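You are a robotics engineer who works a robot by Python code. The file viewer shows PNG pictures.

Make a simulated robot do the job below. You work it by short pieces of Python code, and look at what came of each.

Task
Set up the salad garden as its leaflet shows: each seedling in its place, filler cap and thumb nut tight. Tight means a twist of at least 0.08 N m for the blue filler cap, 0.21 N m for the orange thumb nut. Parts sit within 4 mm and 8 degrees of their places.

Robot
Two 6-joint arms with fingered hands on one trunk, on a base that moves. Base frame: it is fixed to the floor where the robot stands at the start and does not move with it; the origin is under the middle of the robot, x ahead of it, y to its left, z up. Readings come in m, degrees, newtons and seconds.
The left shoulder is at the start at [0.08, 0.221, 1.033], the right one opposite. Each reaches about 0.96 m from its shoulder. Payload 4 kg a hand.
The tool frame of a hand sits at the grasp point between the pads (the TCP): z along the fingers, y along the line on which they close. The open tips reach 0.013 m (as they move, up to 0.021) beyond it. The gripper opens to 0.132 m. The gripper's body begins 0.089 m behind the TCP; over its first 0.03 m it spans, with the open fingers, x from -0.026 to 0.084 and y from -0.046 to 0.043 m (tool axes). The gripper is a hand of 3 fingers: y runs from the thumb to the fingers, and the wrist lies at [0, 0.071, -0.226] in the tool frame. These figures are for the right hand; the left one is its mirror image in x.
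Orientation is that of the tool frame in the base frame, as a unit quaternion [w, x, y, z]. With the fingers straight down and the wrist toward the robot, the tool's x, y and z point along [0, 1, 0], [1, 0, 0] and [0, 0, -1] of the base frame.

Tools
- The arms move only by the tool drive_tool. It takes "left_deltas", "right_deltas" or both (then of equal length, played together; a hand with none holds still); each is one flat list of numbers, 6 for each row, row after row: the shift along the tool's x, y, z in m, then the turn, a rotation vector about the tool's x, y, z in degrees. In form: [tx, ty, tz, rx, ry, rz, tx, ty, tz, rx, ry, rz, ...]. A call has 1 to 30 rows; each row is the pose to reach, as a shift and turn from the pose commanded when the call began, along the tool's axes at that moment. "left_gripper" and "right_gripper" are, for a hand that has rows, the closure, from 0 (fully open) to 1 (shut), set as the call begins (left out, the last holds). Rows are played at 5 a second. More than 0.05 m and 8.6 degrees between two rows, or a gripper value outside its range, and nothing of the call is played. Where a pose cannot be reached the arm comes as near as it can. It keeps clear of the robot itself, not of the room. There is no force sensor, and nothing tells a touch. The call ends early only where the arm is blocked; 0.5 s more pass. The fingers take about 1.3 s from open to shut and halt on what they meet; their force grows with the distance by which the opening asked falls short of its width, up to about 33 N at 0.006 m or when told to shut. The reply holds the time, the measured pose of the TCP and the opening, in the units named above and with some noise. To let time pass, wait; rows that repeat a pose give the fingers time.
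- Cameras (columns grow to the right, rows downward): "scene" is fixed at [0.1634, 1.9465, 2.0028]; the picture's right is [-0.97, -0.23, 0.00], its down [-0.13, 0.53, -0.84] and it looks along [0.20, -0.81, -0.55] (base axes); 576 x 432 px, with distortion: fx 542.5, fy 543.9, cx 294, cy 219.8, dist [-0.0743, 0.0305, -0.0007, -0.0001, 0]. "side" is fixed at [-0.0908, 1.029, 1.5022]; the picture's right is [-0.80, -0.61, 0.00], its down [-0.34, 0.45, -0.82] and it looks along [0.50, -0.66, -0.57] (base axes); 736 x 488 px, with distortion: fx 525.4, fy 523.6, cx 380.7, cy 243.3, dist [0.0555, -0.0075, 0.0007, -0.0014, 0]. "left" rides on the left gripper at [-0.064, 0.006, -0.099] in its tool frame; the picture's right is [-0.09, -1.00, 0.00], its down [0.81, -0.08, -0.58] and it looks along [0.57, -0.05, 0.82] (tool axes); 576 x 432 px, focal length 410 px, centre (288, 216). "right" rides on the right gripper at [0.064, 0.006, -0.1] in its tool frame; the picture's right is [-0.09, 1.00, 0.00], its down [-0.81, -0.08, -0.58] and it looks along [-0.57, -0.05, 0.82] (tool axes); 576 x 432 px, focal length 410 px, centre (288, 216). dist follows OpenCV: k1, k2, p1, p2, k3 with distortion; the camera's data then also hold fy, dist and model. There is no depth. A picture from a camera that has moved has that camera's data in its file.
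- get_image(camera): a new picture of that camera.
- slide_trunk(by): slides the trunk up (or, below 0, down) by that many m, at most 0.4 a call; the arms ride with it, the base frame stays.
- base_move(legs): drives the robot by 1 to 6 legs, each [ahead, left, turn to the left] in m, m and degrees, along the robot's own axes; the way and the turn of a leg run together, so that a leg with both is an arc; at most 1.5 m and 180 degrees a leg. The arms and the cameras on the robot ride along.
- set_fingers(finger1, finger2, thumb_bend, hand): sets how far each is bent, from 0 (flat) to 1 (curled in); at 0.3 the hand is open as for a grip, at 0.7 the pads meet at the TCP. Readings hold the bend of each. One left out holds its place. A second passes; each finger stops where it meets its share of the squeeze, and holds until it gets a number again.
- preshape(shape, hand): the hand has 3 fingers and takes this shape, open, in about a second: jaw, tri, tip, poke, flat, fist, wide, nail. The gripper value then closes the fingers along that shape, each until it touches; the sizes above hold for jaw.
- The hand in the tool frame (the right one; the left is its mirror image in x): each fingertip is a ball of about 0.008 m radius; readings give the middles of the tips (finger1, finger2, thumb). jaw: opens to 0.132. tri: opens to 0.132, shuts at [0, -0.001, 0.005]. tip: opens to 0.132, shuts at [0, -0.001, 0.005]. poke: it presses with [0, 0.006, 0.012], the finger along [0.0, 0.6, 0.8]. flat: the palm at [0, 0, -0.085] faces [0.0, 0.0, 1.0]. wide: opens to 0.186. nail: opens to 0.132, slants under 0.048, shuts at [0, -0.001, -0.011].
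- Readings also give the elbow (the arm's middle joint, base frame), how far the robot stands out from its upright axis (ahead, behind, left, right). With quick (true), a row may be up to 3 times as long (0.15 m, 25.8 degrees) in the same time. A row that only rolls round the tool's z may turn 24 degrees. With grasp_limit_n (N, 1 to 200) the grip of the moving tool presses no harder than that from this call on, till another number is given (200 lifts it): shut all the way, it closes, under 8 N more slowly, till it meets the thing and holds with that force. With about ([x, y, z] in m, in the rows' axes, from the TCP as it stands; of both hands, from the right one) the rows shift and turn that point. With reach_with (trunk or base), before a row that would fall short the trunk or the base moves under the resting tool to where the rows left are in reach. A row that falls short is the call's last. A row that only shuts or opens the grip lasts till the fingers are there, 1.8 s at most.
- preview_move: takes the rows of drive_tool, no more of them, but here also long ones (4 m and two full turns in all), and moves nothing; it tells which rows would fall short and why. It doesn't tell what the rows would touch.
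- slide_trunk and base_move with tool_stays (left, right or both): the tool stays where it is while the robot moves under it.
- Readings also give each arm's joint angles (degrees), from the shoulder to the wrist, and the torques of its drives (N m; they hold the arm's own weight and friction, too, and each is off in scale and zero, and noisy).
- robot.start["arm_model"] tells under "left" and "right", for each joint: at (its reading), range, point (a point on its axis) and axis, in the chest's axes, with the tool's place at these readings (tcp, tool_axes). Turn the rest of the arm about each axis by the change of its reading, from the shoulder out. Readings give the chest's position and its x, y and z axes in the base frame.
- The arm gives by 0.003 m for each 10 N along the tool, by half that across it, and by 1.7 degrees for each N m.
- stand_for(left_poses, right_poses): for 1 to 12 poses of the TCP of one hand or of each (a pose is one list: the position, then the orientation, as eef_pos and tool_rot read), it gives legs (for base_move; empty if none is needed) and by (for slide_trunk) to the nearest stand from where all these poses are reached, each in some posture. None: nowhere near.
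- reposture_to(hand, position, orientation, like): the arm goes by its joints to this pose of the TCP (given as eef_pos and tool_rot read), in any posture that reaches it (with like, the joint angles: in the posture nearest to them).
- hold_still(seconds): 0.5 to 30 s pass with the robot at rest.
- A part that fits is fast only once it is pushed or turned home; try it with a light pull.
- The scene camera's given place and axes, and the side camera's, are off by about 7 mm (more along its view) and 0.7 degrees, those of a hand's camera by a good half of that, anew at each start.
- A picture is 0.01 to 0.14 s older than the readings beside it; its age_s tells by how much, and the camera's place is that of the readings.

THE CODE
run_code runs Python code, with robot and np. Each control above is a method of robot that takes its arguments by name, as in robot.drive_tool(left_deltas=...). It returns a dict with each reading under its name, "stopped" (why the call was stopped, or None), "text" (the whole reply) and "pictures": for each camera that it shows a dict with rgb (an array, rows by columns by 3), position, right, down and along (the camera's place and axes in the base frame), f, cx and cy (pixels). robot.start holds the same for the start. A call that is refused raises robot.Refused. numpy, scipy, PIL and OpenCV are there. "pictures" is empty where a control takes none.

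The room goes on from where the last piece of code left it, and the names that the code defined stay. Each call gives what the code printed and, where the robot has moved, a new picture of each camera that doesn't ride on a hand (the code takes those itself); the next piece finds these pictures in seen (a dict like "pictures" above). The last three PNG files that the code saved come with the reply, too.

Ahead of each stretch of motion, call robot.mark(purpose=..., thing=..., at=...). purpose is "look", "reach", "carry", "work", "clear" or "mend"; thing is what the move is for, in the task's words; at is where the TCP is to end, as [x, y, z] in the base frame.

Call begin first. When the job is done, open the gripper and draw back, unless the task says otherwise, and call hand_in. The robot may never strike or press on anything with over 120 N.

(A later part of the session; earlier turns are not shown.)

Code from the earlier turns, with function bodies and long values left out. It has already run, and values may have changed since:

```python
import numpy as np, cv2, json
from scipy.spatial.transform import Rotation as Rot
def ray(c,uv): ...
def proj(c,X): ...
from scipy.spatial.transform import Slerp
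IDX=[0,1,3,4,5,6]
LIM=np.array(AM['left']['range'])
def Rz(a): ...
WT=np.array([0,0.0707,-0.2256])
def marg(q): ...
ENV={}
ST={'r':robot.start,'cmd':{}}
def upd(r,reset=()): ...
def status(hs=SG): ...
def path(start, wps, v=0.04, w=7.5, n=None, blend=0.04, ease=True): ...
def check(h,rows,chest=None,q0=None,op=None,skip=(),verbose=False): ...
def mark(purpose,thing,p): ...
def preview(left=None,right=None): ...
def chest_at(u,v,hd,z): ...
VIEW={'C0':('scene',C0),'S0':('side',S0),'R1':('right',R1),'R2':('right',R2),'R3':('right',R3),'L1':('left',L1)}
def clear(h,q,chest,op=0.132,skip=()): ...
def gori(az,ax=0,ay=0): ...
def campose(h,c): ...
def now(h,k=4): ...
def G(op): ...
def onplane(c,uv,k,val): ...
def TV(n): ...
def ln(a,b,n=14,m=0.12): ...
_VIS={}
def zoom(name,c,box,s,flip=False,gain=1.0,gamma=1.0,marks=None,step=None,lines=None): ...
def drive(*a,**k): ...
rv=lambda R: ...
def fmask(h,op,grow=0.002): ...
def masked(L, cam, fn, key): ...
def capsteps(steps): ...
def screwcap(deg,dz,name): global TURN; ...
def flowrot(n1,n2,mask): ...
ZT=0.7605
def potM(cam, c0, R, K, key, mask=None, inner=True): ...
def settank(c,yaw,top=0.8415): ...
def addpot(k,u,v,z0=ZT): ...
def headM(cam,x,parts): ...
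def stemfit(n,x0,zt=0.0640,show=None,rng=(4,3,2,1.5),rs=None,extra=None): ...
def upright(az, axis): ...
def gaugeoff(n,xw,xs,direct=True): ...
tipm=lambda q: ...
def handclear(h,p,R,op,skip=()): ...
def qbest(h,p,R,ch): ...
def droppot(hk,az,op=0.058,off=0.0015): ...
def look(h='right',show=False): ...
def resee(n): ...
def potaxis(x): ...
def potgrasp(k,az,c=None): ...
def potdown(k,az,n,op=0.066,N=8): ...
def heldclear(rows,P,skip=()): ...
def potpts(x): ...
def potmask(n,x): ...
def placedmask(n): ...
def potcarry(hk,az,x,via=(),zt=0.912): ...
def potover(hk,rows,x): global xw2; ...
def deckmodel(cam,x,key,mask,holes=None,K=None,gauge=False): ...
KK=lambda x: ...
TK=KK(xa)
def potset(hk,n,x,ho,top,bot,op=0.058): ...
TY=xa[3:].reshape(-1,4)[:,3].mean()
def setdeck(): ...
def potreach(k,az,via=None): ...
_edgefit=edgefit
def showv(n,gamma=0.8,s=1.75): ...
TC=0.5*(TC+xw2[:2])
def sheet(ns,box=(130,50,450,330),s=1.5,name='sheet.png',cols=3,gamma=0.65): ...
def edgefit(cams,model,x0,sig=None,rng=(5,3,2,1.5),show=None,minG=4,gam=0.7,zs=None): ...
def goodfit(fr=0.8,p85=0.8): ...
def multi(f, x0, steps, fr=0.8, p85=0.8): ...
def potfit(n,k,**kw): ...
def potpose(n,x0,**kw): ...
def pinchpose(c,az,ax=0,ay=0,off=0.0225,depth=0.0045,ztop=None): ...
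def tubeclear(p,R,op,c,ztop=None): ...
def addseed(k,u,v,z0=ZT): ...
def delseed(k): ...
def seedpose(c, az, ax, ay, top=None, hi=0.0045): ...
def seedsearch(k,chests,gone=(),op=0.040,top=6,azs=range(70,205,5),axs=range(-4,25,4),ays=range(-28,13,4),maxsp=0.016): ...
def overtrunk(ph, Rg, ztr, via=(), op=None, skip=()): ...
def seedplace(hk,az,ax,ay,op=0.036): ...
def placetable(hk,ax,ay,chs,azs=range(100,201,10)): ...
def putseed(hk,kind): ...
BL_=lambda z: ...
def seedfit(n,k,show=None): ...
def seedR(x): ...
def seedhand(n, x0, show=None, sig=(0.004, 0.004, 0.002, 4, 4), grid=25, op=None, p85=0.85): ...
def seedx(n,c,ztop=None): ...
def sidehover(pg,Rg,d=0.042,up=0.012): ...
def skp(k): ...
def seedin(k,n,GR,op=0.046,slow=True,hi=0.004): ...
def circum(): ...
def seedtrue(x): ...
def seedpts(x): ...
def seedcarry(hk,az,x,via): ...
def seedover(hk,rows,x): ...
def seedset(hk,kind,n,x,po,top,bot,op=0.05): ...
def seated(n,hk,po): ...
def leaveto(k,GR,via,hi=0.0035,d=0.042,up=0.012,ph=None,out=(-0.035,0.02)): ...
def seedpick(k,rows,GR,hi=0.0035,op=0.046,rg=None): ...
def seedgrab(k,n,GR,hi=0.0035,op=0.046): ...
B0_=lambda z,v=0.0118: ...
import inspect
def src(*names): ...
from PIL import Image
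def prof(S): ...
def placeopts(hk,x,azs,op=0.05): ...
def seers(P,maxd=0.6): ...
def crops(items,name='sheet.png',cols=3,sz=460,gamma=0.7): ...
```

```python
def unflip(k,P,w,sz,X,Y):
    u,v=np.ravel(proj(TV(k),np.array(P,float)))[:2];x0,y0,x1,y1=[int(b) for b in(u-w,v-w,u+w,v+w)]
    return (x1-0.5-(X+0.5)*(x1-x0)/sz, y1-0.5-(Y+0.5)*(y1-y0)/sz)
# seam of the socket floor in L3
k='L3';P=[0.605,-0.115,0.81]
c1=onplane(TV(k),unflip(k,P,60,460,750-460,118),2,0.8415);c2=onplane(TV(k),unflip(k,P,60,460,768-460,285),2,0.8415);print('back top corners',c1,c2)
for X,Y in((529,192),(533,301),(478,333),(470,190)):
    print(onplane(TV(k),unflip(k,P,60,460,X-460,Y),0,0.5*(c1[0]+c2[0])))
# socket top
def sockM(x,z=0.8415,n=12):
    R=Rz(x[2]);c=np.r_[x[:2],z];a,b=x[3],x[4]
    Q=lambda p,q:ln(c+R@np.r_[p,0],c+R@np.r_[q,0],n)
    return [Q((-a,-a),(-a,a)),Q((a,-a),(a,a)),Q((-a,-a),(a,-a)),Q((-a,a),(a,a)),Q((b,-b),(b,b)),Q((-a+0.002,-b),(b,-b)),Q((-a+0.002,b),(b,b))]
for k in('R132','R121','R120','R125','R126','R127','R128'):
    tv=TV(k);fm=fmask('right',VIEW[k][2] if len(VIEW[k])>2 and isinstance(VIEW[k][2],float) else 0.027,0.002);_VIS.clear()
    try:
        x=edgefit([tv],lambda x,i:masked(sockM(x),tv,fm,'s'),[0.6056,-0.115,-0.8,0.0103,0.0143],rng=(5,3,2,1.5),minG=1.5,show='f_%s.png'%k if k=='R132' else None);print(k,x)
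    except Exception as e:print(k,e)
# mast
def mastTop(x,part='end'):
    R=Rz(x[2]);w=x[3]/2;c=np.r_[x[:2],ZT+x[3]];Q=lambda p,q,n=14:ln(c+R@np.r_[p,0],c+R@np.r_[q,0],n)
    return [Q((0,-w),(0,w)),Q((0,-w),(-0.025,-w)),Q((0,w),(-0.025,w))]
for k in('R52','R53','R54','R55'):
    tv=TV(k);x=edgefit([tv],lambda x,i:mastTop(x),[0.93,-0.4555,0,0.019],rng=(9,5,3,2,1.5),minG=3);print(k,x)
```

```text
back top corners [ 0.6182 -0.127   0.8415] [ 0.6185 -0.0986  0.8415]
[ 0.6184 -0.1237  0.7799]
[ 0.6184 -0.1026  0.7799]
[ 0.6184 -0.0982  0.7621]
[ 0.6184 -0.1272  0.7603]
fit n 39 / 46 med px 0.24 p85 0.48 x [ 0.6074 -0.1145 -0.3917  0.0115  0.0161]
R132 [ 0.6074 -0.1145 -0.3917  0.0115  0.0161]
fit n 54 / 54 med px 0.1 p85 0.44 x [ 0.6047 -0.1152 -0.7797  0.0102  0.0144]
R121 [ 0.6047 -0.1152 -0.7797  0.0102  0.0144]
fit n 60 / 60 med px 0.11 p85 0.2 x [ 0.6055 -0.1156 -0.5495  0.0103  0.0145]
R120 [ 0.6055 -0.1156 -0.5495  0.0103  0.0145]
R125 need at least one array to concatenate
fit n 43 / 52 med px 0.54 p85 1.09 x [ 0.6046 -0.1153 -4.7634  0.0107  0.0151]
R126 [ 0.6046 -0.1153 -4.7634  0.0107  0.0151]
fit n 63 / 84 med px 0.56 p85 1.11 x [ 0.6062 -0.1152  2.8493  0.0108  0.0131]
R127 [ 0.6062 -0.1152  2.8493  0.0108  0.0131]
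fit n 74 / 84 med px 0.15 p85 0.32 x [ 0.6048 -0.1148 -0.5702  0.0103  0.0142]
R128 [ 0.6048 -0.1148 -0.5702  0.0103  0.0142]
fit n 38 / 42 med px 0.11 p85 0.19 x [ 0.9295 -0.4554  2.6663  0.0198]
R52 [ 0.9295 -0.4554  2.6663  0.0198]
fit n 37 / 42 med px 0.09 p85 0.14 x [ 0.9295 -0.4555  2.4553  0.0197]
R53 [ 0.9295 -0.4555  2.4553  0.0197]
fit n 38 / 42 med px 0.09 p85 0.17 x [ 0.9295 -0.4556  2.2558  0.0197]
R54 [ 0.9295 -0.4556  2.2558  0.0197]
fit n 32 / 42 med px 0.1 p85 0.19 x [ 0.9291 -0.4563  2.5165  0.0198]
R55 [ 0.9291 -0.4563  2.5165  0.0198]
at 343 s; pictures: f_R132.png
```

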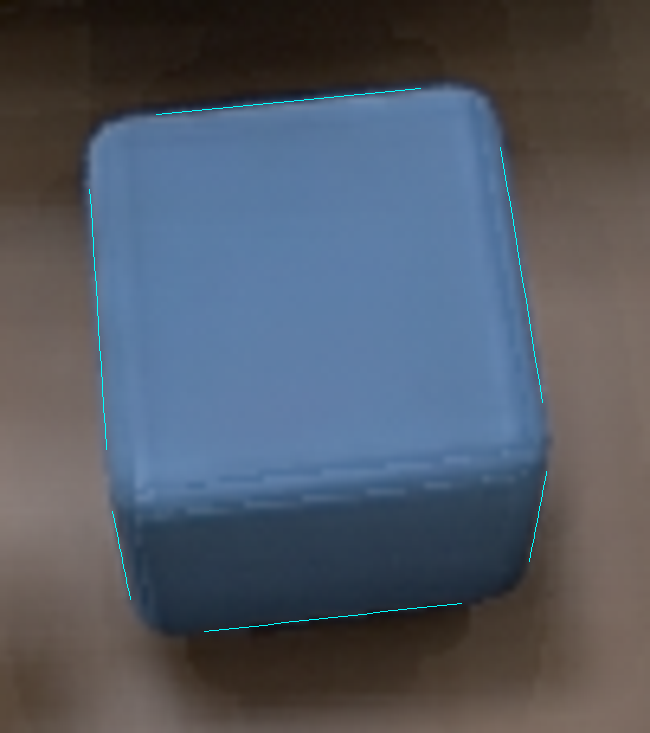

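```python
def pts_on(k,P,w,sz,XY,z):
    return [onplane(TV(k),unflip(k,P,w,sz,X,Y),2,z).round(4) for X,Y in XY]
zt=ZT+0.020
print('R85',pts_on('R85',[0.72,-0.455,0.77],90,460,[(262,152),(307,0)],zt))
print('R84',pts_on('R84',[0.74,-0.455,0.77],110,460,[(690-460,237),(757-460,0),(822-460,0),(800-460,120)],zt))
print('R73',pts_on('R73',[0.85,-0.455,0.77],150,460,[(1093-920,459),(1133-920,240),(1203-920,459),(1227-920,170)],zt))
# R3 at 2.5x, flipped
f3=lambda X,Y:(575.5-(X+0.5)/2.5,431.5-(Y+0.5)/2.5)
print('R3',[onplane(TV('R3'),f3(X,Y),2,z).round(4) for X,Y,z in((1131,602,zt),(1170,605,zt),(1262,963,zt),(1314,969,zt),(1297,1033,zt-0.003),(1333,1037,zt-0.003))])
print('wall foot',pts_on('R85',[0.72,-0.455,0.77],90,460,[(414,459),(440,320)],ZT),pts_on('R84',[0.74,-0.455,0.77],110,460,[(788-460,459),(815-460,320)],ZT))
print([onplane(TV('R129'),(575.5-(X+0.5)/1.75,431.5-(Y+0.5)/1.75),2,ZT).round(4) for X,Y in((703,755),(862,365),(860,120),(812,218))])
print([onplane(TV('R3'),f3(X,Y),2,ZT).round(4) for X,Y in((1180,582),(1380,1070))])
crops([('R3',[0.70,-0.455,0.77],40),('R78',[0.70,-0.455,0.77],50),('R34',[0.69,-0.455,0.77],40),('R47',[0.69,-0.455,0.77],40),('R45',[0.69,-0.455,0.77],40),('L2',[0.76,-0.455,0.77],70)],'a.png')
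```

```text
R85 [array([ 0.7296, -0.4559,  0.7805]), array([ 0.7802, -0.453 ,  0.7805])]
R84 [array([ 0.7272, -0.4562,  0.7805]), array([ 0.8381, -0.4499,  0.7805]), array([ 0.8487, -0.4699,  0.7805]), array([ 0.786 , -0.4743,  0.7805])]
R73 [array([ 0.7779, -0.4522,  0.7805]), array([ 0.835 , -0.4495,  0.7805]), array([ 0.7874, -0.4715,  0.7805]), array([ 0.8689, -0.4675,  0.7805])]
R3 [array([ 0.9265, -0.4469,  0.7805]), array([ 0.9294, -0.4668,  0.7805]), array([ 0.7276, -0.4551,  0.7805]), array([ 0.729 , -0.4729,  0.7805]), array([ 0.7054, -0.4612,  0.7775]), array([ 0.7064, -0.473 ,  0.7775])]
wall foot [array([ 0.6916, -0.4974,  0.7605]), array([ 0.7251, -0.4969,  0.7605])] [array([ 0.6869, -0.4977,  0.7605]), array([ 0.7322, -0.4963,  0.7605])]
[array([ 0.5349, -0.5001,  0.7605]), array([ 0.6822, -0.497 ,  0.7605]), array([ 0.8135, -0.454 ,  0.7605]), array([ 0.7423, -0.4565,  0.7605])]
[array([ 0.9813, -0.4902,  0.7605]), array([ 0.7089, -0.4966,  0.7605])]
at 343 s; pictures: a.png
```

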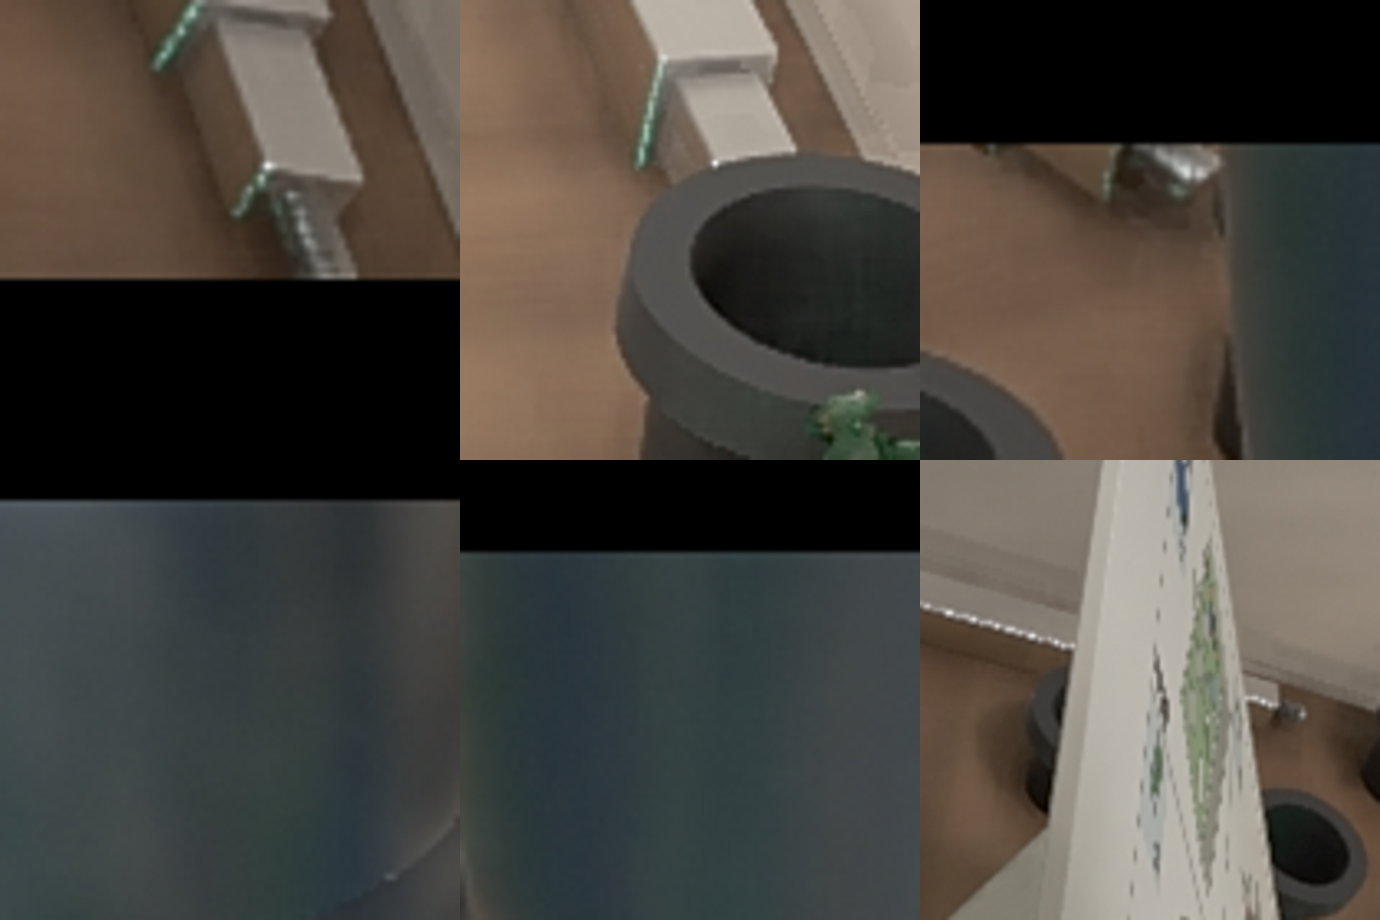

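```python
src('box','clears')
ENV['rwall']=(np.array([0.709,-0.4966,1.5])+Rz(1.15)@[0,-0.104,0],np.array([0.54,0.104,1.5]),Rz(1.15))
MA=np.array([0.9295,-0.4555]);MY=2.9
def setmast(MA,MY):
    R=Rz(MY);ENV['mast']=(np.r_[MA,ZT+0.01]+R@[-0.1,0,0],np.array([0.1,0.01,0.01]),R);ENV['mast2']=(np.r_[MA,ZT+0.01]+R@[-0.22,0,0],np.array([0.02,0.0065,0.0065]),R)
setmast(MA,MY)
SC=np.array([0.6051,-0.1152]);SY=-0.65
def mastplace(az,al,g,zb,tilt=np.eye(3)):
    R=tilt@gori(az+SY,0,90-al);d=np.array([-np.cos(np.radians(al)),0,np.sin(np.radians(al))]);return np.r_[SC,zb]-R@d*g,R
al=15;g=0.15
Rp=gori(72,0,-al);pp=np.array([0.772,-0.4838,ZT+0.013])-Rp@[0,-0.064,0.0047];print(pp,[ (k,handclear('right',pp,Rp,0.11,tuple(e for e in ENV if e!=k))[0]) for k in('rwall','mast','table','holder')])
for chs in [(0.186,0.012,0.7,z) for z in(1.399,1.432,1.5,1.58)]+[(0.186,-0.12,0.7,z) for z in(1.399,1.432,1.5,1.58)]+[(0.186,0.14,0.7,1.432),(0.1,0.012,0.7,1.399),(0.05,0.012,0.7,1.399)]:
    ch=chest_at(*chs);q=qbest('right',pp,Rp,ch);print(chs,'pick',None if q is None else q.round(0))
    for az in(0,-90):
        o=[]
        for zb in(0.86,0.78):
            p,R=mastplace(az,al,g,zb);q=qbest('right',p,R,ch);o.append(None if q is None else (q[IDX].round(0).astype(int).tolist(),round(marg(q)),clear('right',q,ch,0.02)[:2]))
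        print('    ',az,o)
```

```text
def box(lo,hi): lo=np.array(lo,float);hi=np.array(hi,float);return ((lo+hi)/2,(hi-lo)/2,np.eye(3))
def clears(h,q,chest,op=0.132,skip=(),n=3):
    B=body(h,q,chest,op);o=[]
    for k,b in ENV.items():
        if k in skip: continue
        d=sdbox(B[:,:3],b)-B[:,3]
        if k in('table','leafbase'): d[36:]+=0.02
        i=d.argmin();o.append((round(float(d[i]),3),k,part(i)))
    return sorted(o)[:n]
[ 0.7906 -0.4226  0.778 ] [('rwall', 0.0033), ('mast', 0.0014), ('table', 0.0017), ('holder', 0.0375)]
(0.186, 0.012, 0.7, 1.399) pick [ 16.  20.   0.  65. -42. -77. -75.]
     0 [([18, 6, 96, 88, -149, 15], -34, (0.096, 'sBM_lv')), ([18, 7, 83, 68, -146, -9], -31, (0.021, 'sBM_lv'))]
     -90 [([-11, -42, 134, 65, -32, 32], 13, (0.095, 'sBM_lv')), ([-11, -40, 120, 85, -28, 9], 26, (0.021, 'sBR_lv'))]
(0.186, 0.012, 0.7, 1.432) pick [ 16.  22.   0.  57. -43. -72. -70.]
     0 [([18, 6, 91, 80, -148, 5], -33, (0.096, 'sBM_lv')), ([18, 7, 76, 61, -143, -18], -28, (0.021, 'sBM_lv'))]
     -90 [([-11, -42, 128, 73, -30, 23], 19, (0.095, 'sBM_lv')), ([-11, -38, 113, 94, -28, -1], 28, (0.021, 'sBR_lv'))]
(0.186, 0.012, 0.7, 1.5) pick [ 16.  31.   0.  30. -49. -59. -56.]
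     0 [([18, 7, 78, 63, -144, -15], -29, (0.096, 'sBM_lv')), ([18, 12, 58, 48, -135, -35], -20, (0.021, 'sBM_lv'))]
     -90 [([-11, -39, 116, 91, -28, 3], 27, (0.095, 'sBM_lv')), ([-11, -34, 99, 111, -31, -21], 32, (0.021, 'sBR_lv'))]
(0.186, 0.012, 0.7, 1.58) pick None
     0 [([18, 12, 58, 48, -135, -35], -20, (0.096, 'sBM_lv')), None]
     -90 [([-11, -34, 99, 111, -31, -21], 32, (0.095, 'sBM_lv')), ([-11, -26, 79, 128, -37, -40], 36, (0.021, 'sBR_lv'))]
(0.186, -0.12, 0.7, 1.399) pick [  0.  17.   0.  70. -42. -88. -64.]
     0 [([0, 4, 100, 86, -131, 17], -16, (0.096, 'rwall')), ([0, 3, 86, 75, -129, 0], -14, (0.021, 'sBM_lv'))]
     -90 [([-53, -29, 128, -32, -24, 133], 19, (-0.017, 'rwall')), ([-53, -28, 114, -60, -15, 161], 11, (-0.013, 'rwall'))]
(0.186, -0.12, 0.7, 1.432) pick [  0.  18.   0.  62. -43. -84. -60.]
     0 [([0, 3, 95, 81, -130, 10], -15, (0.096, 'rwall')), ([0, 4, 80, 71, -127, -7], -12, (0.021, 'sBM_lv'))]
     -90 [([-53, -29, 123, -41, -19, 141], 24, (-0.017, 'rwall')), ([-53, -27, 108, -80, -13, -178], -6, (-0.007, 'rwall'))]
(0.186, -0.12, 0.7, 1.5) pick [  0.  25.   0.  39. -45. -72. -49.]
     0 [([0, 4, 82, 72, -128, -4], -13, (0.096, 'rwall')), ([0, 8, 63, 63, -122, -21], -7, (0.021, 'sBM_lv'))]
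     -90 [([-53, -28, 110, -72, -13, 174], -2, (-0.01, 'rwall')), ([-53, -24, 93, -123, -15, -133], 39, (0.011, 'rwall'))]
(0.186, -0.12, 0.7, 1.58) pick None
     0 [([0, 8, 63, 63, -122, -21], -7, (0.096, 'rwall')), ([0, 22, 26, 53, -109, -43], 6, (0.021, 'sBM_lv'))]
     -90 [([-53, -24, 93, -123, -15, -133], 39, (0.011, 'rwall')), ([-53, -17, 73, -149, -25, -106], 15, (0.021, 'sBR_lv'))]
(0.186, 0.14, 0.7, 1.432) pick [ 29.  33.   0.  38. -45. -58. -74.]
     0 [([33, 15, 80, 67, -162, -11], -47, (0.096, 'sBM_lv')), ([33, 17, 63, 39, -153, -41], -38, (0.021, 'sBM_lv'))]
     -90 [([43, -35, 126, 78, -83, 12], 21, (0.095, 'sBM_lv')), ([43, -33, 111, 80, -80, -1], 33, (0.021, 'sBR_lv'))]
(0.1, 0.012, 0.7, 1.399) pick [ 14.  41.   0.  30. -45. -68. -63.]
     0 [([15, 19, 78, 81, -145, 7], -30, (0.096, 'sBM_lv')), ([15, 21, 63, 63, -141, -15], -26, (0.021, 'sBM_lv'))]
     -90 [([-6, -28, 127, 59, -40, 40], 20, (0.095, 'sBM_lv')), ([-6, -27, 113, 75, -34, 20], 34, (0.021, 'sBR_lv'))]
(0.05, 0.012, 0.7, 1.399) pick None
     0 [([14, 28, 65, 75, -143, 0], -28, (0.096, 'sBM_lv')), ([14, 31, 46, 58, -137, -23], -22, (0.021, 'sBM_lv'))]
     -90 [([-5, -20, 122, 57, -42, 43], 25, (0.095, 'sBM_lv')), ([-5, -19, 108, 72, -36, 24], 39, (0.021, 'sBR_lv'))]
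at 343 s; pictures: none, as the robot has not moved
```

```python
p0,R0=ST['cmd']['right'];p0=now('right',1)[0];ST['cmd']['right']=(p0,R0)
rows=[(p0+[0,0,0.02],R0),(p0+[0.001,-0.001,0.052],R0),(p0+[0.012,-0.008,0.068],R0)]
for p,R in rows:print(handclear('right',p,R,0.051),handclear('right',p,R,0.11))
check('right',rows)
drive(right=rows);status(['right']);n=look(show=True)
```

```text
(0.0048, 'sFM_lv') (0.001, 'sFL_lv')
(0.0056, 'sBM_lv') (0.0046, 'sFL_lv')
(0.0128, 'sBM_lv') (0.0225, 'sBL_lv')
right rows 3 clear (0.005, 'sFM_lv', 'finger', 0) joint margin 10.6 max step 4.4 end q [ -31.   -7.    0.  127.  -37. -104. -127.]
right p [ 0.5647 -0.0987  0.9292] err mm [-0.1  1.  -1.5] rot [ 0.1 -0.1 -0. ] open 0.0509 q [-30.9, -7.6, 0.0, 127.2, -37.2, -104.4, -126.5]
t 344.6 stopped None chest [0.1863 0.0116 1.3994]
at 345 s; pictures: scene, side, last.png
```

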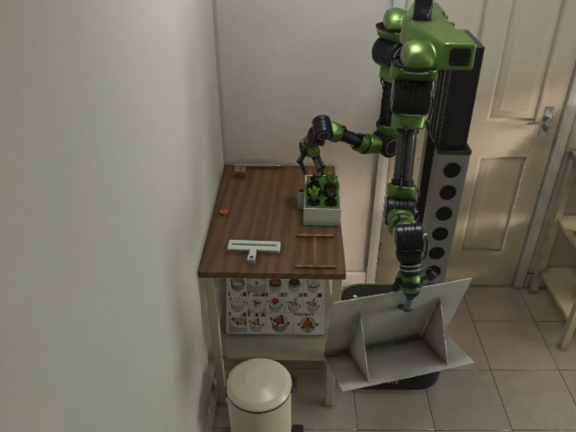

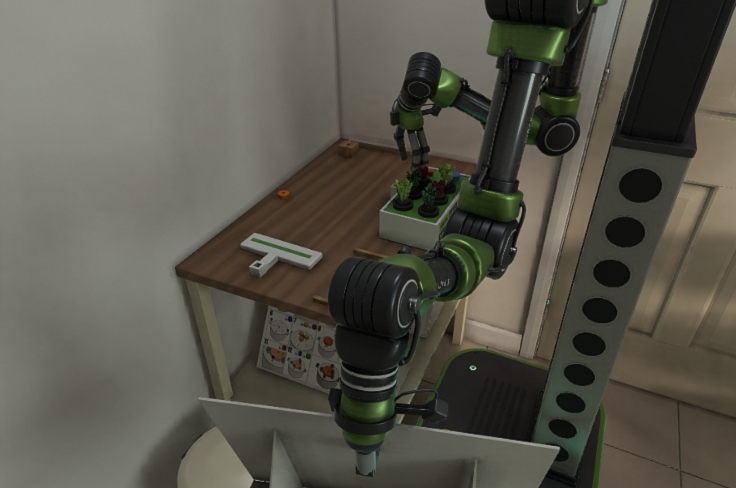

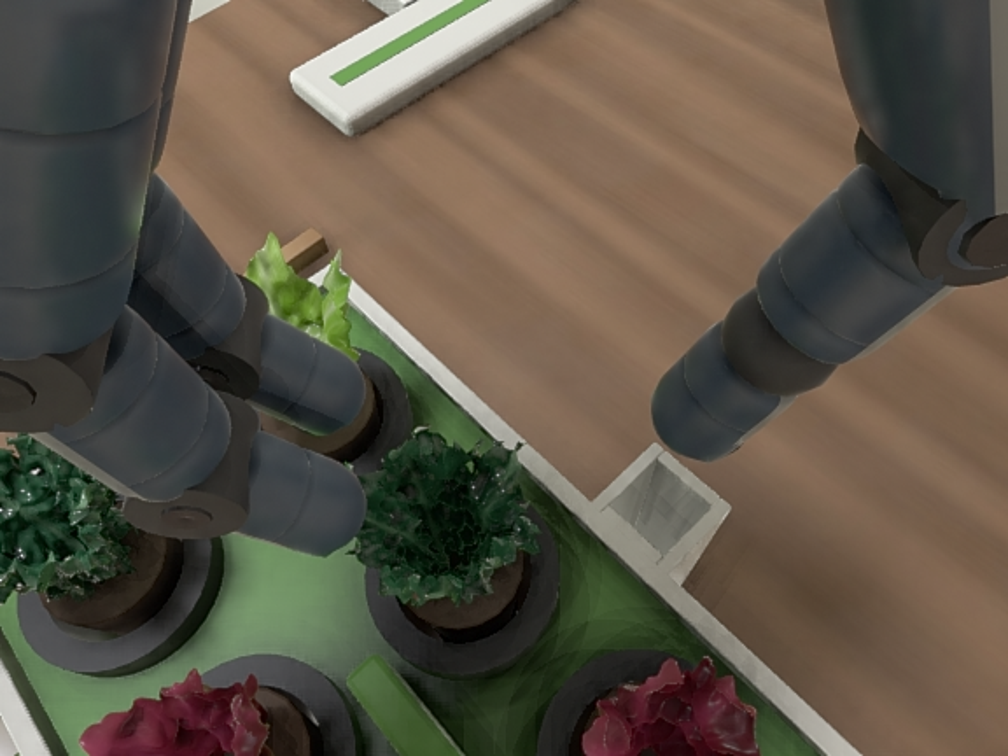

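```python
tv=TV(n);fm=fmask('right',0.051,0.002);_VIS.clear()
x=edgefit([tv],lambda x,i:masked(sockM(x),tv,fm,'s'),[0.6051,-0.115,-0.7,0.0103,0.0143],rng=(4,3,2,1.5),minG=1.5)
ph=pp+[-0.002,0.009,0.033]
p0,R0=ST['cmd']['right'];Rm=Slerp([0,1],Rot.from_matrix([R0,Rp]))
rows=path((p0,R0),[(np.array([0.66,-0.19,0.925]),Rm(0.3).as_matrix()),(np.array([0.775,-0.37,0.845]),Rm(0.95).as_matrix()),(ph,Rp)],v=0.044,blend=0.03)
check('right',rows,op=0.112);print(preview(None,rows))
for p,R in rows:print(p.round(3),handclear('right',p,R,0.112))
mark('reach','mast',pp)
drive(right=rows,rg=G(0.112));status(['right']);n=look(show=True);print(ST['r']['right_fingertips'])
```

```text
fit n 76 / 79 med px 0.13 p85 0.4 x [ 0.6054 -0.115  -0.6468  0.0104  0.0142]
right rows 12 clear (0.01, 'sBM_lv', 'finger', 1) joint margin 11.6 max step 7.9 end q [ 14.  19.   0.  72. -41. -82. -78.]
[]
[ 0.58  -0.114  0.93 ] (0.0149, 'sBM_lv')
[ 0.611 -0.143  0.928] (0.0102, 'sBM_lv')
[ 0.641 -0.172  0.926] (0.0293, 'sBM_lv')
[ 0.666 -0.201  0.92 ] (0.051, 'sBR_lv')
[ 0.684 -0.228  0.908] (0.0721, 'sock')
[ 0.702 -0.256  0.896] (0.0872, 'tankB')
[ 0.72  -0.283  0.884] (0.1056, 'tankB')
[ 0.737 -0.311  0.871] (0.0941, 'table')
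[ 0.755 -0.338  0.859] (0.082, 'table')
[ 0.771 -0.366  0.845] (0.0573, 'mast')
[ 0.784 -0.397  0.824] (0.0273, 'rwall')
[ 0.789 -0.414  0.811] (0.0114, 'rwall')
right p [ 0.7888 -0.4131  0.8097] err mm [ 0.2  0.4 -1.3] rot [-0.1 -0.2 -0.2] open 0.1132 q [14.3, 18.9, 0.0, 72.6, -41.4, -82.4, -77.8]
t 347.5 stopped None chest [0.1871 0.0122 1.3995]
[[0.0126, 0.0643, 0.006], [-0.0119, 0.0642, 0.0057], [0.0003, -0.0647, 0.0037]]
at 348 s; pictures: scene, side, last.png
```

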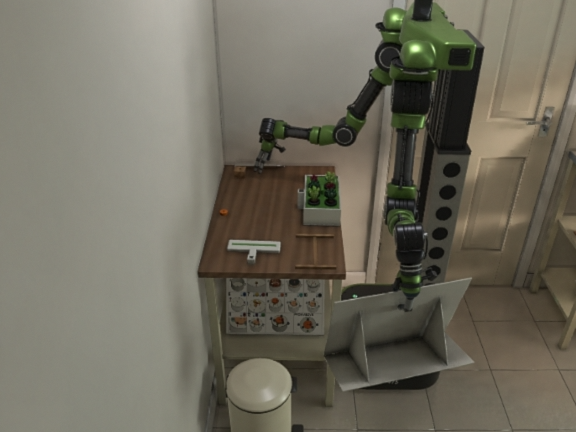

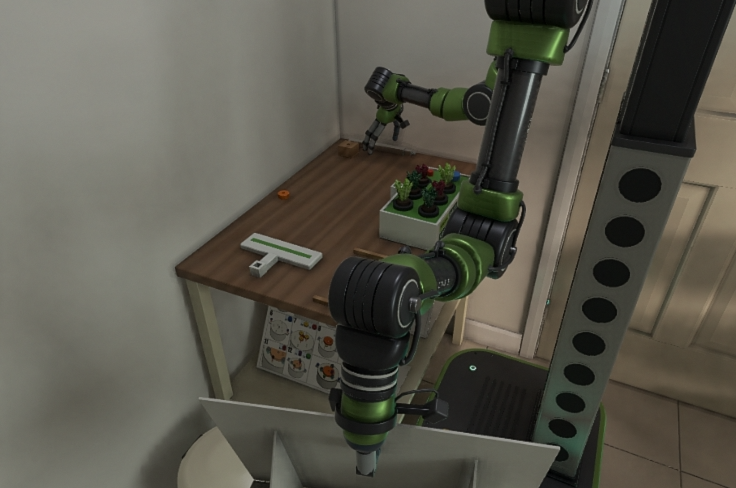

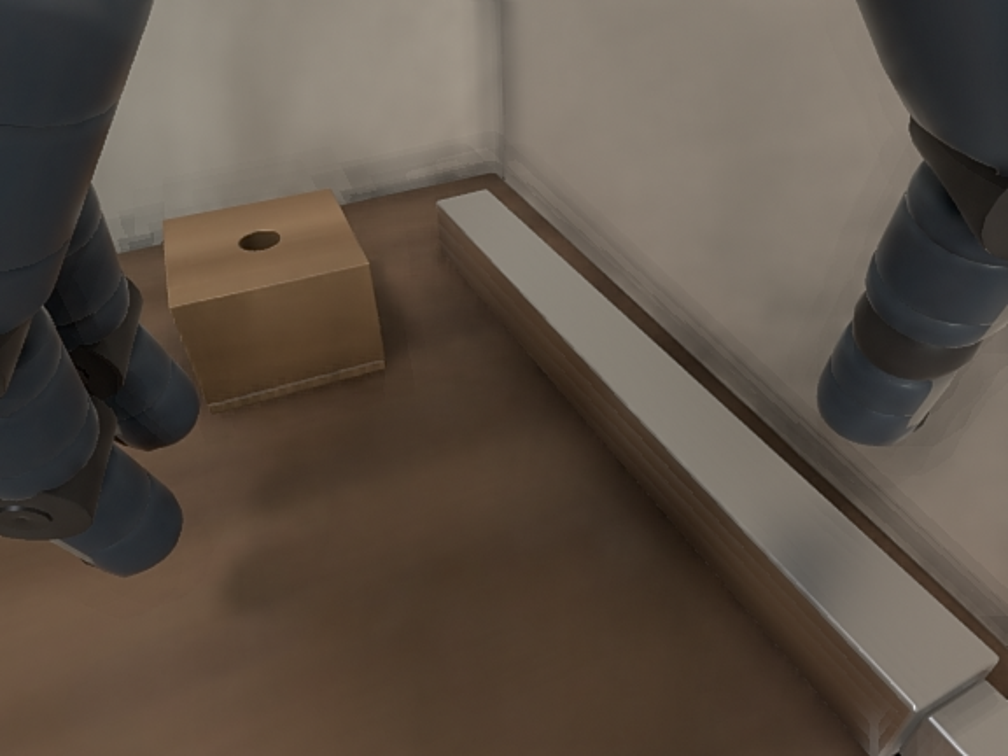

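```python
tv=TV(n)
def mastM(x):
    R=Rz(x[2]);w=x[3]/2;c=np.r_[x[:2],ZT+x[3]];L=x[4];Q=lambda p,q,n=14,z=0:ln(c+R@np.r_[p,z],c+R@np.r_[q,z],n)
    return [Q((0,-w),(0,w),8),Q((0,-w),(-L,-w),40),Q((0,w),(-0.12,w),25),Q((-L,-w),(-L,w),12)]
x=edgefit([tv],lambda x,i:mastM(x),[0.9295,-0.4555,2.9,0.02,0.201],rng=(7,5,3,2,1.5),minG=2);xm=x.copy()
f7=lambda X,Y:(575.5-(X+0.5)/1.75,431.5-(Y+0.5)/1.75)
print('table edge',[onplane(tv,f7(X,Y),2,ZT).round(4) for X,Y in((500,178),(700,365),(850,503),(1000,641))])
print('holder',[onplane(tv,f7(X,Y),2,ZT).round(4) for X,Y in((212,410),(385,368))])
# room corner: two views
o1,d1=ray(tv,f7(503,100));o2,d2=ray(TV('R3'),f3(1232,490))
s=np.linalg.solve(np.c_[d1[:2],-d2[:2]],(o2-o1)[:2]);print('corner',o1+s[0]*d1)
zoom('o.png',VIEW[n][1],(0,0,300,260),3.5,flip=True,gamma=0.6,lines=[np.atleast_2d(proj(tv,l)) for l in mastM(x)]);
p,R=campose('right',VIEW[n][1]);print(p,p+R@[0,-0.0647,0.004])
```

```text
fit n 84 / 85 med px 0.09 p85 0.2 x [ 0.9263 -0.4568  2.5421  0.0196  0.1977]
table edge [array([ 0.9721, -0.4909,  0.7605]), array([ 0.8313, -0.4927,  0.7605]), array([ 0.7744, -0.494 ,  0.7605]), array([ 0.736 , -0.4949,  0.7605])]
holder [array([ 0.8721, -0.3613,  0.7605]), array([ 0.8692, -0.4098,  0.7605])]
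corner [ 1.0296 -0.5176  0.7715]
[ 0.7873 -0.4144  0.8089] [ 0.7681 -0.4762  0.8051]
at 348 s; pictures: o.png
```

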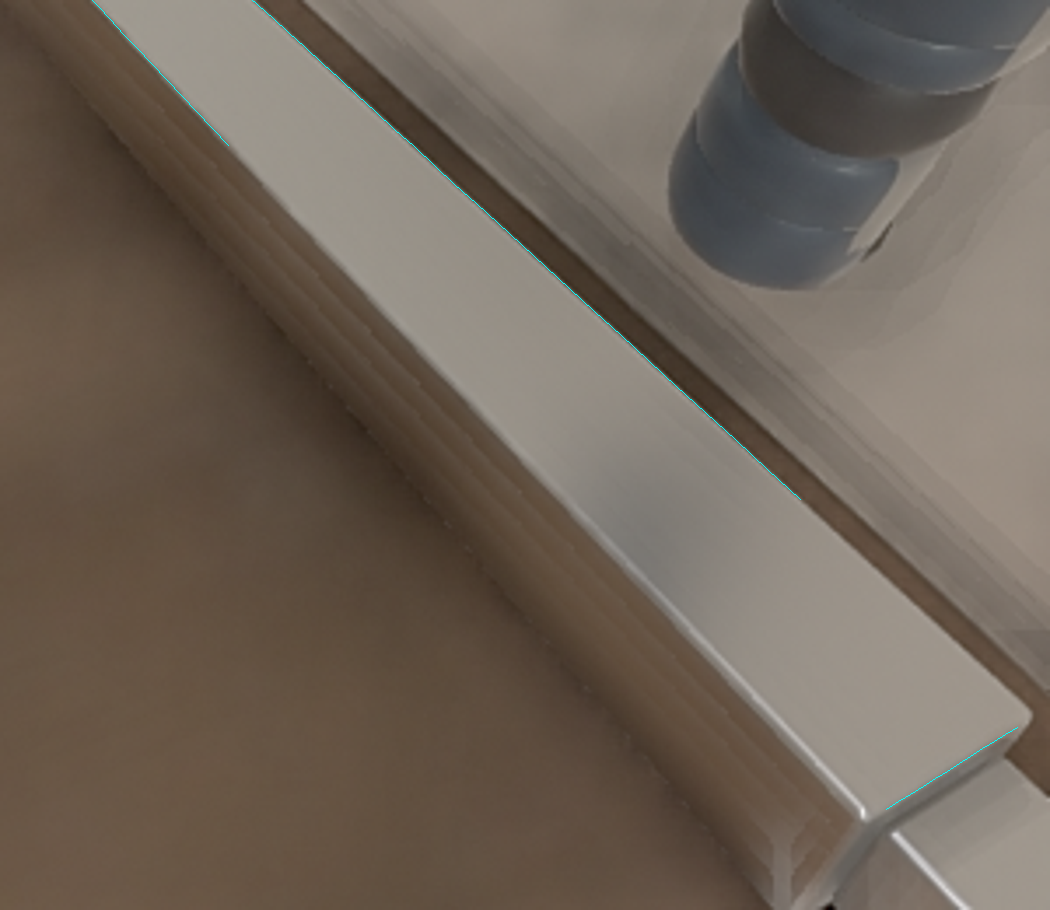

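```python
src('snap','V','cc')
crops([('S55',[0.975,-0.49,0.78],25),('C9',[0.975,-0.49,0.78],25),(n,[0.975,-0.49,0.78],50),('R3',[0.975,-0.49,0.78],50),('L2',[0.975,-0.49,0.78],50),('L5',[0.96,-0.49,0.78],50)],'a.png',gamma=0.9)
```

```text
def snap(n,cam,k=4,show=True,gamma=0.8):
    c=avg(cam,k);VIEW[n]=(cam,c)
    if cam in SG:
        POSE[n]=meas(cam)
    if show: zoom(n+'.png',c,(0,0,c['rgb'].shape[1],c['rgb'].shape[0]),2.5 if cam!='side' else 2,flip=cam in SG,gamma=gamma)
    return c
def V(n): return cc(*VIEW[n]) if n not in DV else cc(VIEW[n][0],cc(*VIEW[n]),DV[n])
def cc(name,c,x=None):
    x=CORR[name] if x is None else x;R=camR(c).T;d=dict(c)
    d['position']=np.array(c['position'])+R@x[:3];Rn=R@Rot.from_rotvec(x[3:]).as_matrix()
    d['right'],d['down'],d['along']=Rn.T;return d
at 348 s; pictures: a.png
```

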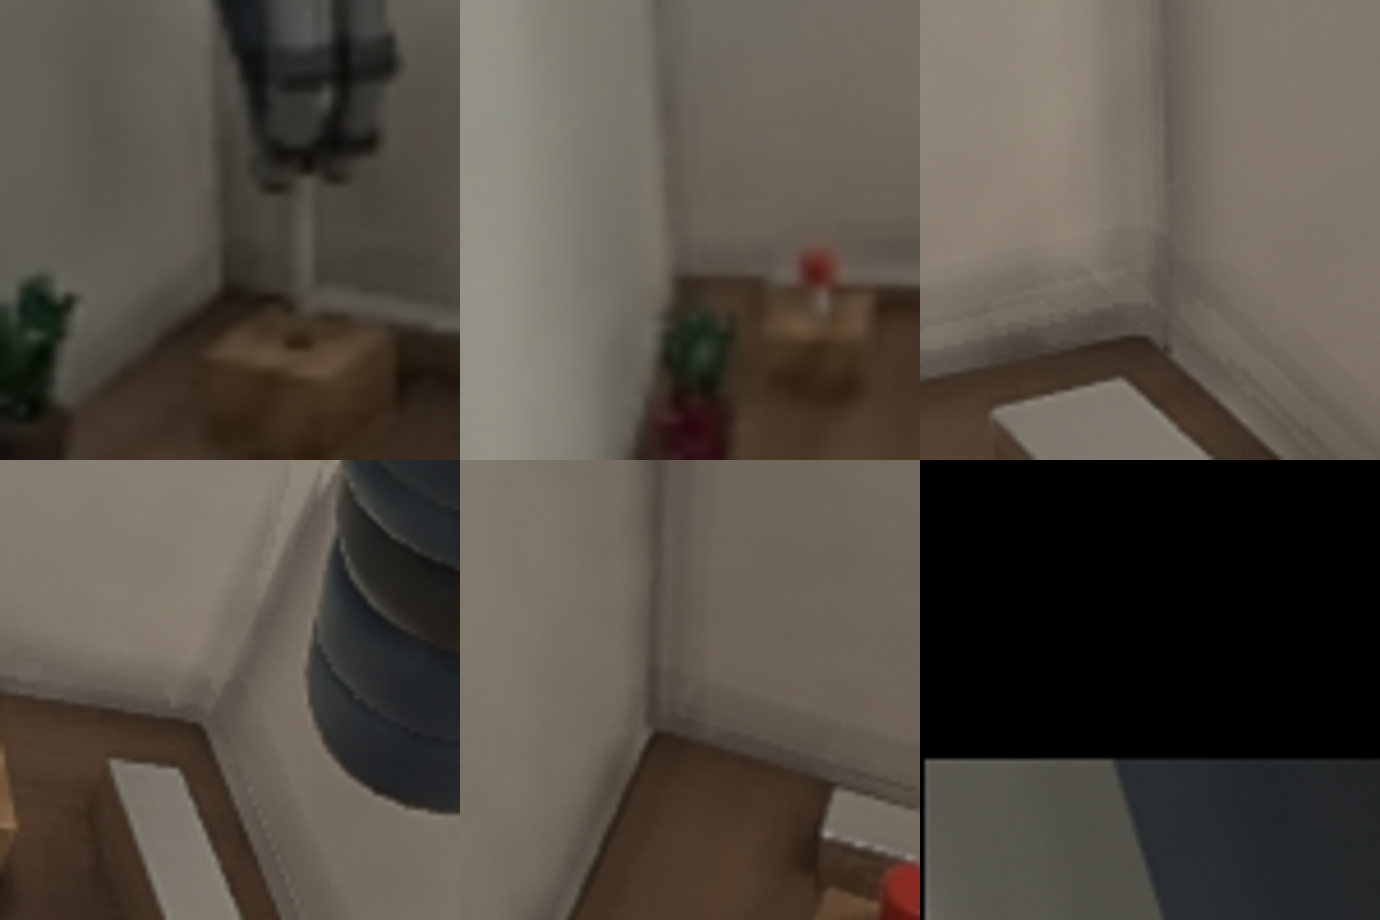

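```python
def mastM2(x):
    # x: u,v of the foot end, yaw, height offset
    R=Rz(x[2]);w=0.0099;c=np.r_[x[:2],ZT+0.020+x[3]];L=0.1995;Q=lambda p,q,n=14,z=0:ln(c+R@np.r_[p,z],c+R@np.r_[q,z],n)
    return [Q((0,-w),(0,w),8),Q((0,-w),(-L,-w),40),Q((0,w),(-0.12,w),25),Q((-L,-w),(-L,w),12)]
x=edgefit([tv],lambda x,i:mastM2(x),[0.9285,-0.457,2.6,-0.001],rng=(4,3,2,1.5),minG=2)
vr=x[1]-0.0099-(x[0]-0.771)*np.tan(np.radians(x[2]));print('right face',vr)
ENV['rwall']=(np.array([0.709,-0.4995,1.5])+Rz(1.15)@[0,-0.104,0],np.array([0.54,0.104,1.5]),Rz(1.15));setmast(x[:2],x[2])
Rp=gori(72,-1.5,-15)
pp=np.array([0.771,vr-0.0082-0.0033,0])-Rp@[0,-0.0647,0.004];pp[2]=ZT+0.0178+x[3]
resee(n);p0,R0=ST['cmd']['right'];print(p0,pp)
Rm=Slerp([0,1],Rot.from_matrix([R0,Rp]))
rows=[(p0+(pp-p0)*np.array([a,a,s]),Rm(a).as_matrix()) for a,s in((0.4,0.1),(0.85,0.28),(1,0.5),(1,0.75),(1,0.93),(1,1))]
for p,R in rows:print([(k,handclear('right',p-[0,0,x[3]],R,0.112,tuple(e for e in ENV if e!=k))[0]) for k in('rwall','mast','table')])
drive(right=rows);status(['right']);n=look(show=True)
tv=TV(n);fm=fmask('right',0.113,0.002);_VIS.clear()
x2=edgefit([tv],lambda x,i:masked(mastM2(x),tv,fm,'m'),x,rng=(7,5,3,2,1.5),minG=2);p,R=campose('right',VIEW[n][1]);print(p,'tips above the table',[(p+R@t)[2]-ZT-x2[3] for t in ST['r']['right_fingertips']],p+R@[0,-0.0647,0.004])
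```

```text
fit n 84 / 85 med px 0.09 p85 0.21 x [ 0.9284 -0.4575  2.5401 -0.0014]
right face -0.4743568564718116
[ 0.7873 -0.4144  0.8089] [ 0.7896 -0.424   0.7769]
[('rwall', 0.0096), ('mast', 0.0141), ('table', 0.0315)]
[('rwall', 0.0053), ('mast', 0.0099), ('table', 0.0264)]
[('rwall', 0.0039), ('mast', 0.0058), ('table', 0.0195)]
[('rwall', 0.0039), ('mast', 0.0035), ('table', 0.0114)]
[('rwall', 0.0039), ('mast', 0.0029), ('table', 0.0057)]
[('rwall', 0.0039), ('mast', 0.0029), ('table', 0.0034)]
right p [ 0.7917 -0.423   0.7801] err mm [2.1 1.  3.2] rot [0.1 0.2 0. ] open 0.1132 q [15.8, 20.8, 0.0, 65.0, -40.4, -76.9, -75.7]
t 349.3 stopped None chest [0.1872 0.012  1.3995]
fit n 67 / 78 med px 0.08 p85 0.19 x [ 0.9291 -0.4573  2.5825 -0.0013]
[ 0.7932 -0.4235  0.7783] tips above the table [np.float64(0.011571527301104457), np.float64(0.018080355384302204), np.float64(0.013832928668970136)] [ 0.7746 -0.4854  0.7729]
at 349 s; pictures: scene, side, last.png
```

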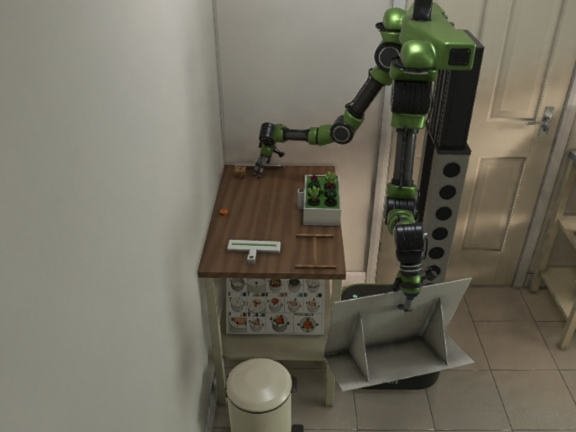

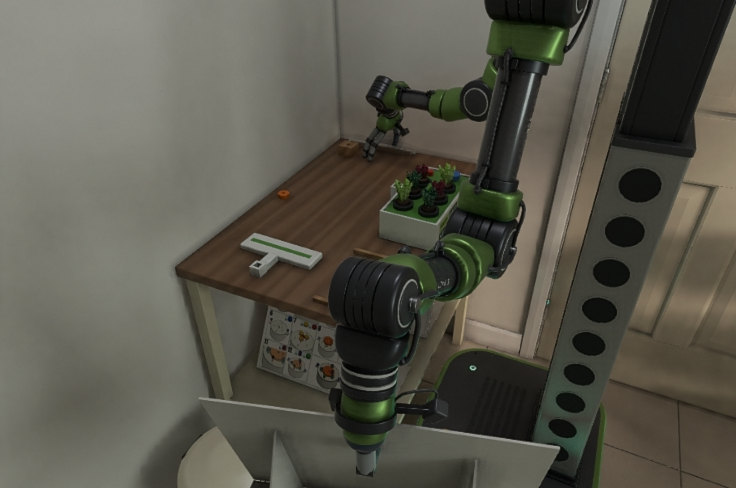

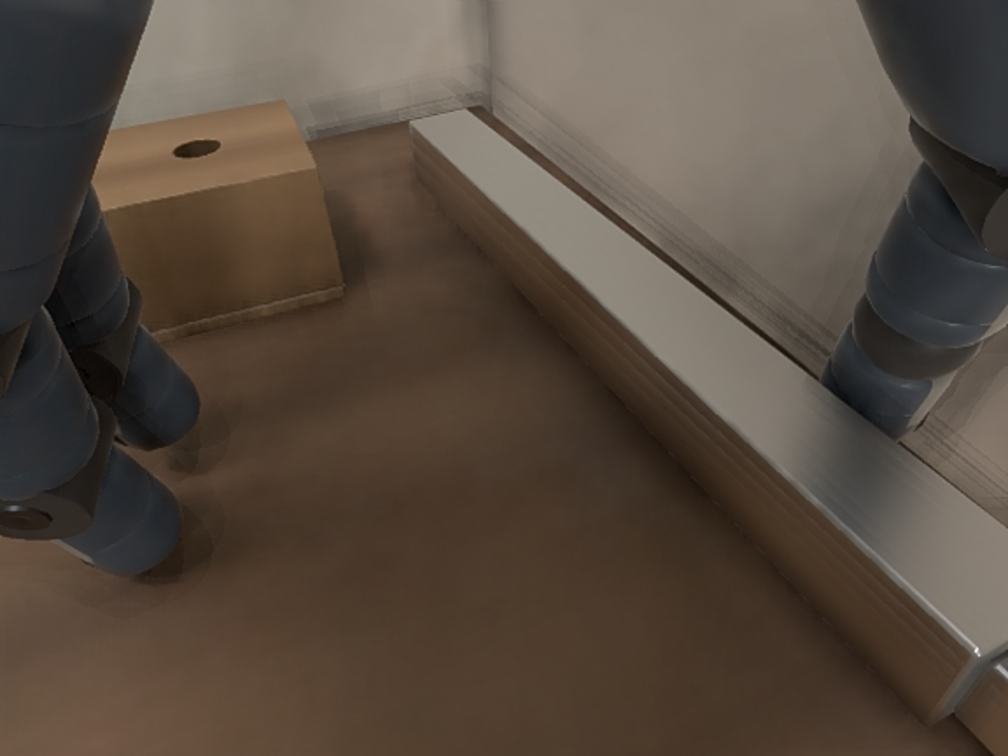

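```python
resee(n);p0,R0=ST['cmd']['right']
r=drive(right=[(p0+[-0.001,0,-0.0022],R0)]*2,rg=1.0,grasp_limit_n=20);status(['right']);print(r['right_fingertips']);n=look(show=True)
```

```text
right p [ 0.7914 -0.4225  0.776 ] err mm [-0.8  1.  -0.1] rot [-0.   0.2 -0.1] open 0.0939 q [15.8, 20.7, 0.0, 64.8, -40.4, -76.7, -75.4]
t 350.2 stopped None chest [0.1872 0.0119 1.3995]
[[0.0118, 0.0564, 0.0059], [-0.0125, 0.0559, 0.0048], [-0.0005, -0.0547, 0.004]]
at 351 s; pictures: scene, side, last.png
```

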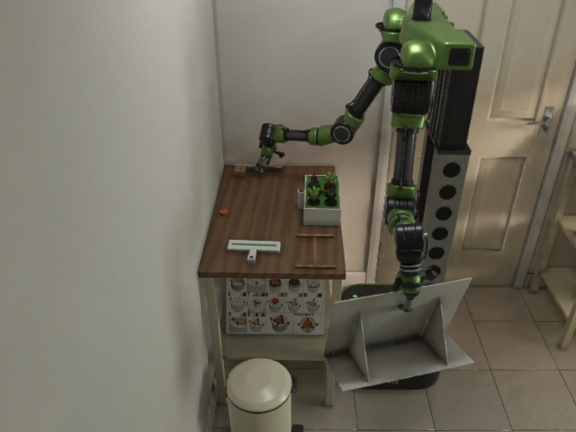

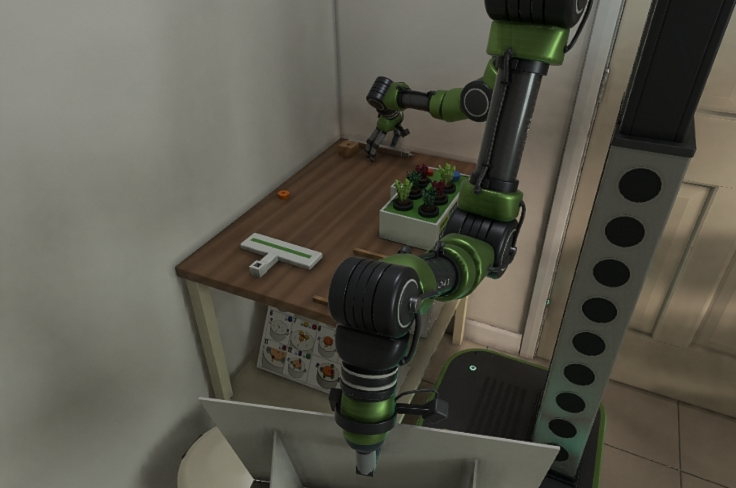

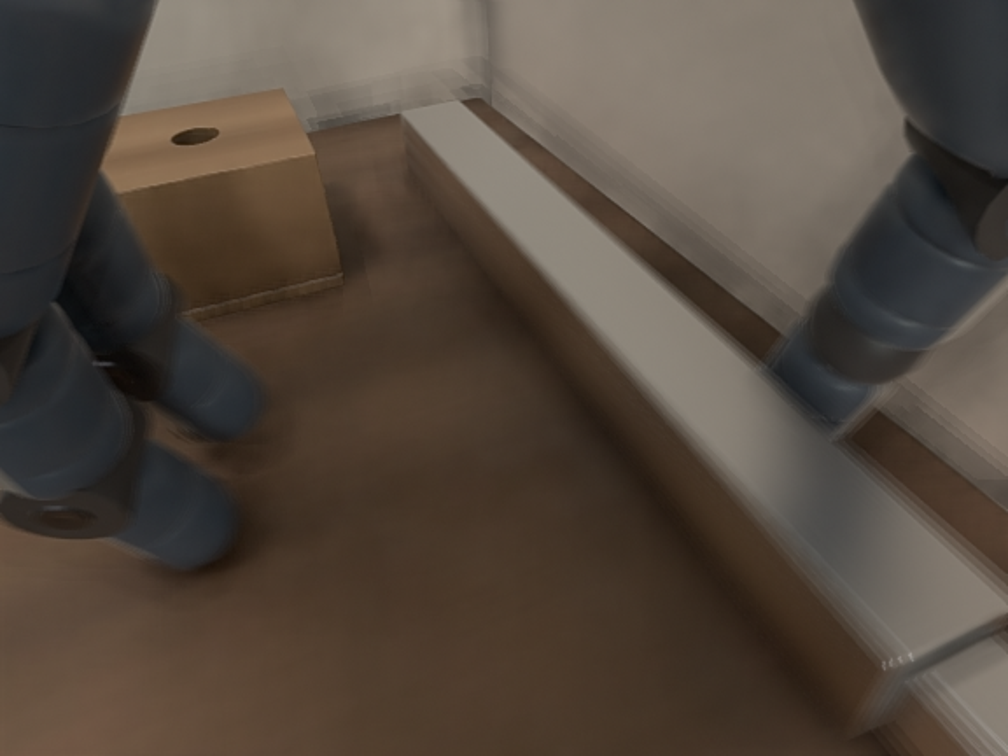

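```python
r=robot.get_image(camera='right');print({k:r[k] for k in r if k.startswith('right_') and ('open' in k or 'tips' in k)},r.get('clock'))
n=look(show=True)
```

```text
{} None
at 353 s; pictures: last.png
```

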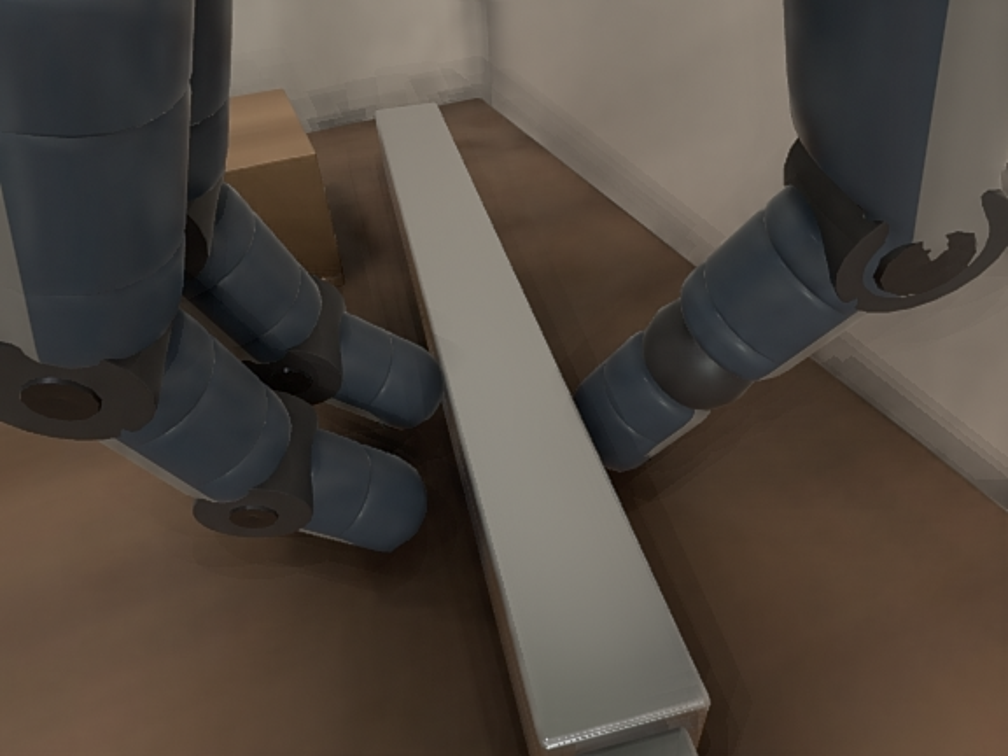

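```python
src('upd','now','meas')
r=robot.hold_still(seconds=0.5);upd(r);status(['right']);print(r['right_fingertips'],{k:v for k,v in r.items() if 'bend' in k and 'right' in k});n=look(show=True)
```

```text
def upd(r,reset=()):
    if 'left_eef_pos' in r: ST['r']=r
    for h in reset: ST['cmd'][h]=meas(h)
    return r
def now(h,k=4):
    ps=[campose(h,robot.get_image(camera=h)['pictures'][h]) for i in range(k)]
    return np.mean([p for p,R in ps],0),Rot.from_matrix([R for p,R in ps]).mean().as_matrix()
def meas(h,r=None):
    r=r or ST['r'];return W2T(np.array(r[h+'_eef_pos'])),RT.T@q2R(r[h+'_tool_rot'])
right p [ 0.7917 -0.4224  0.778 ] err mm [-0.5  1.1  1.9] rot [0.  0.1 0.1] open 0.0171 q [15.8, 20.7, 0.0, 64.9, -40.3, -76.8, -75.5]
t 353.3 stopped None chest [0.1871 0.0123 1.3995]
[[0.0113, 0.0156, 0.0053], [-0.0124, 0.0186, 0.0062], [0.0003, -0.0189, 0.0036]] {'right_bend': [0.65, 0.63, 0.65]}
at 353 s; pictures: scene, side, last.png
```

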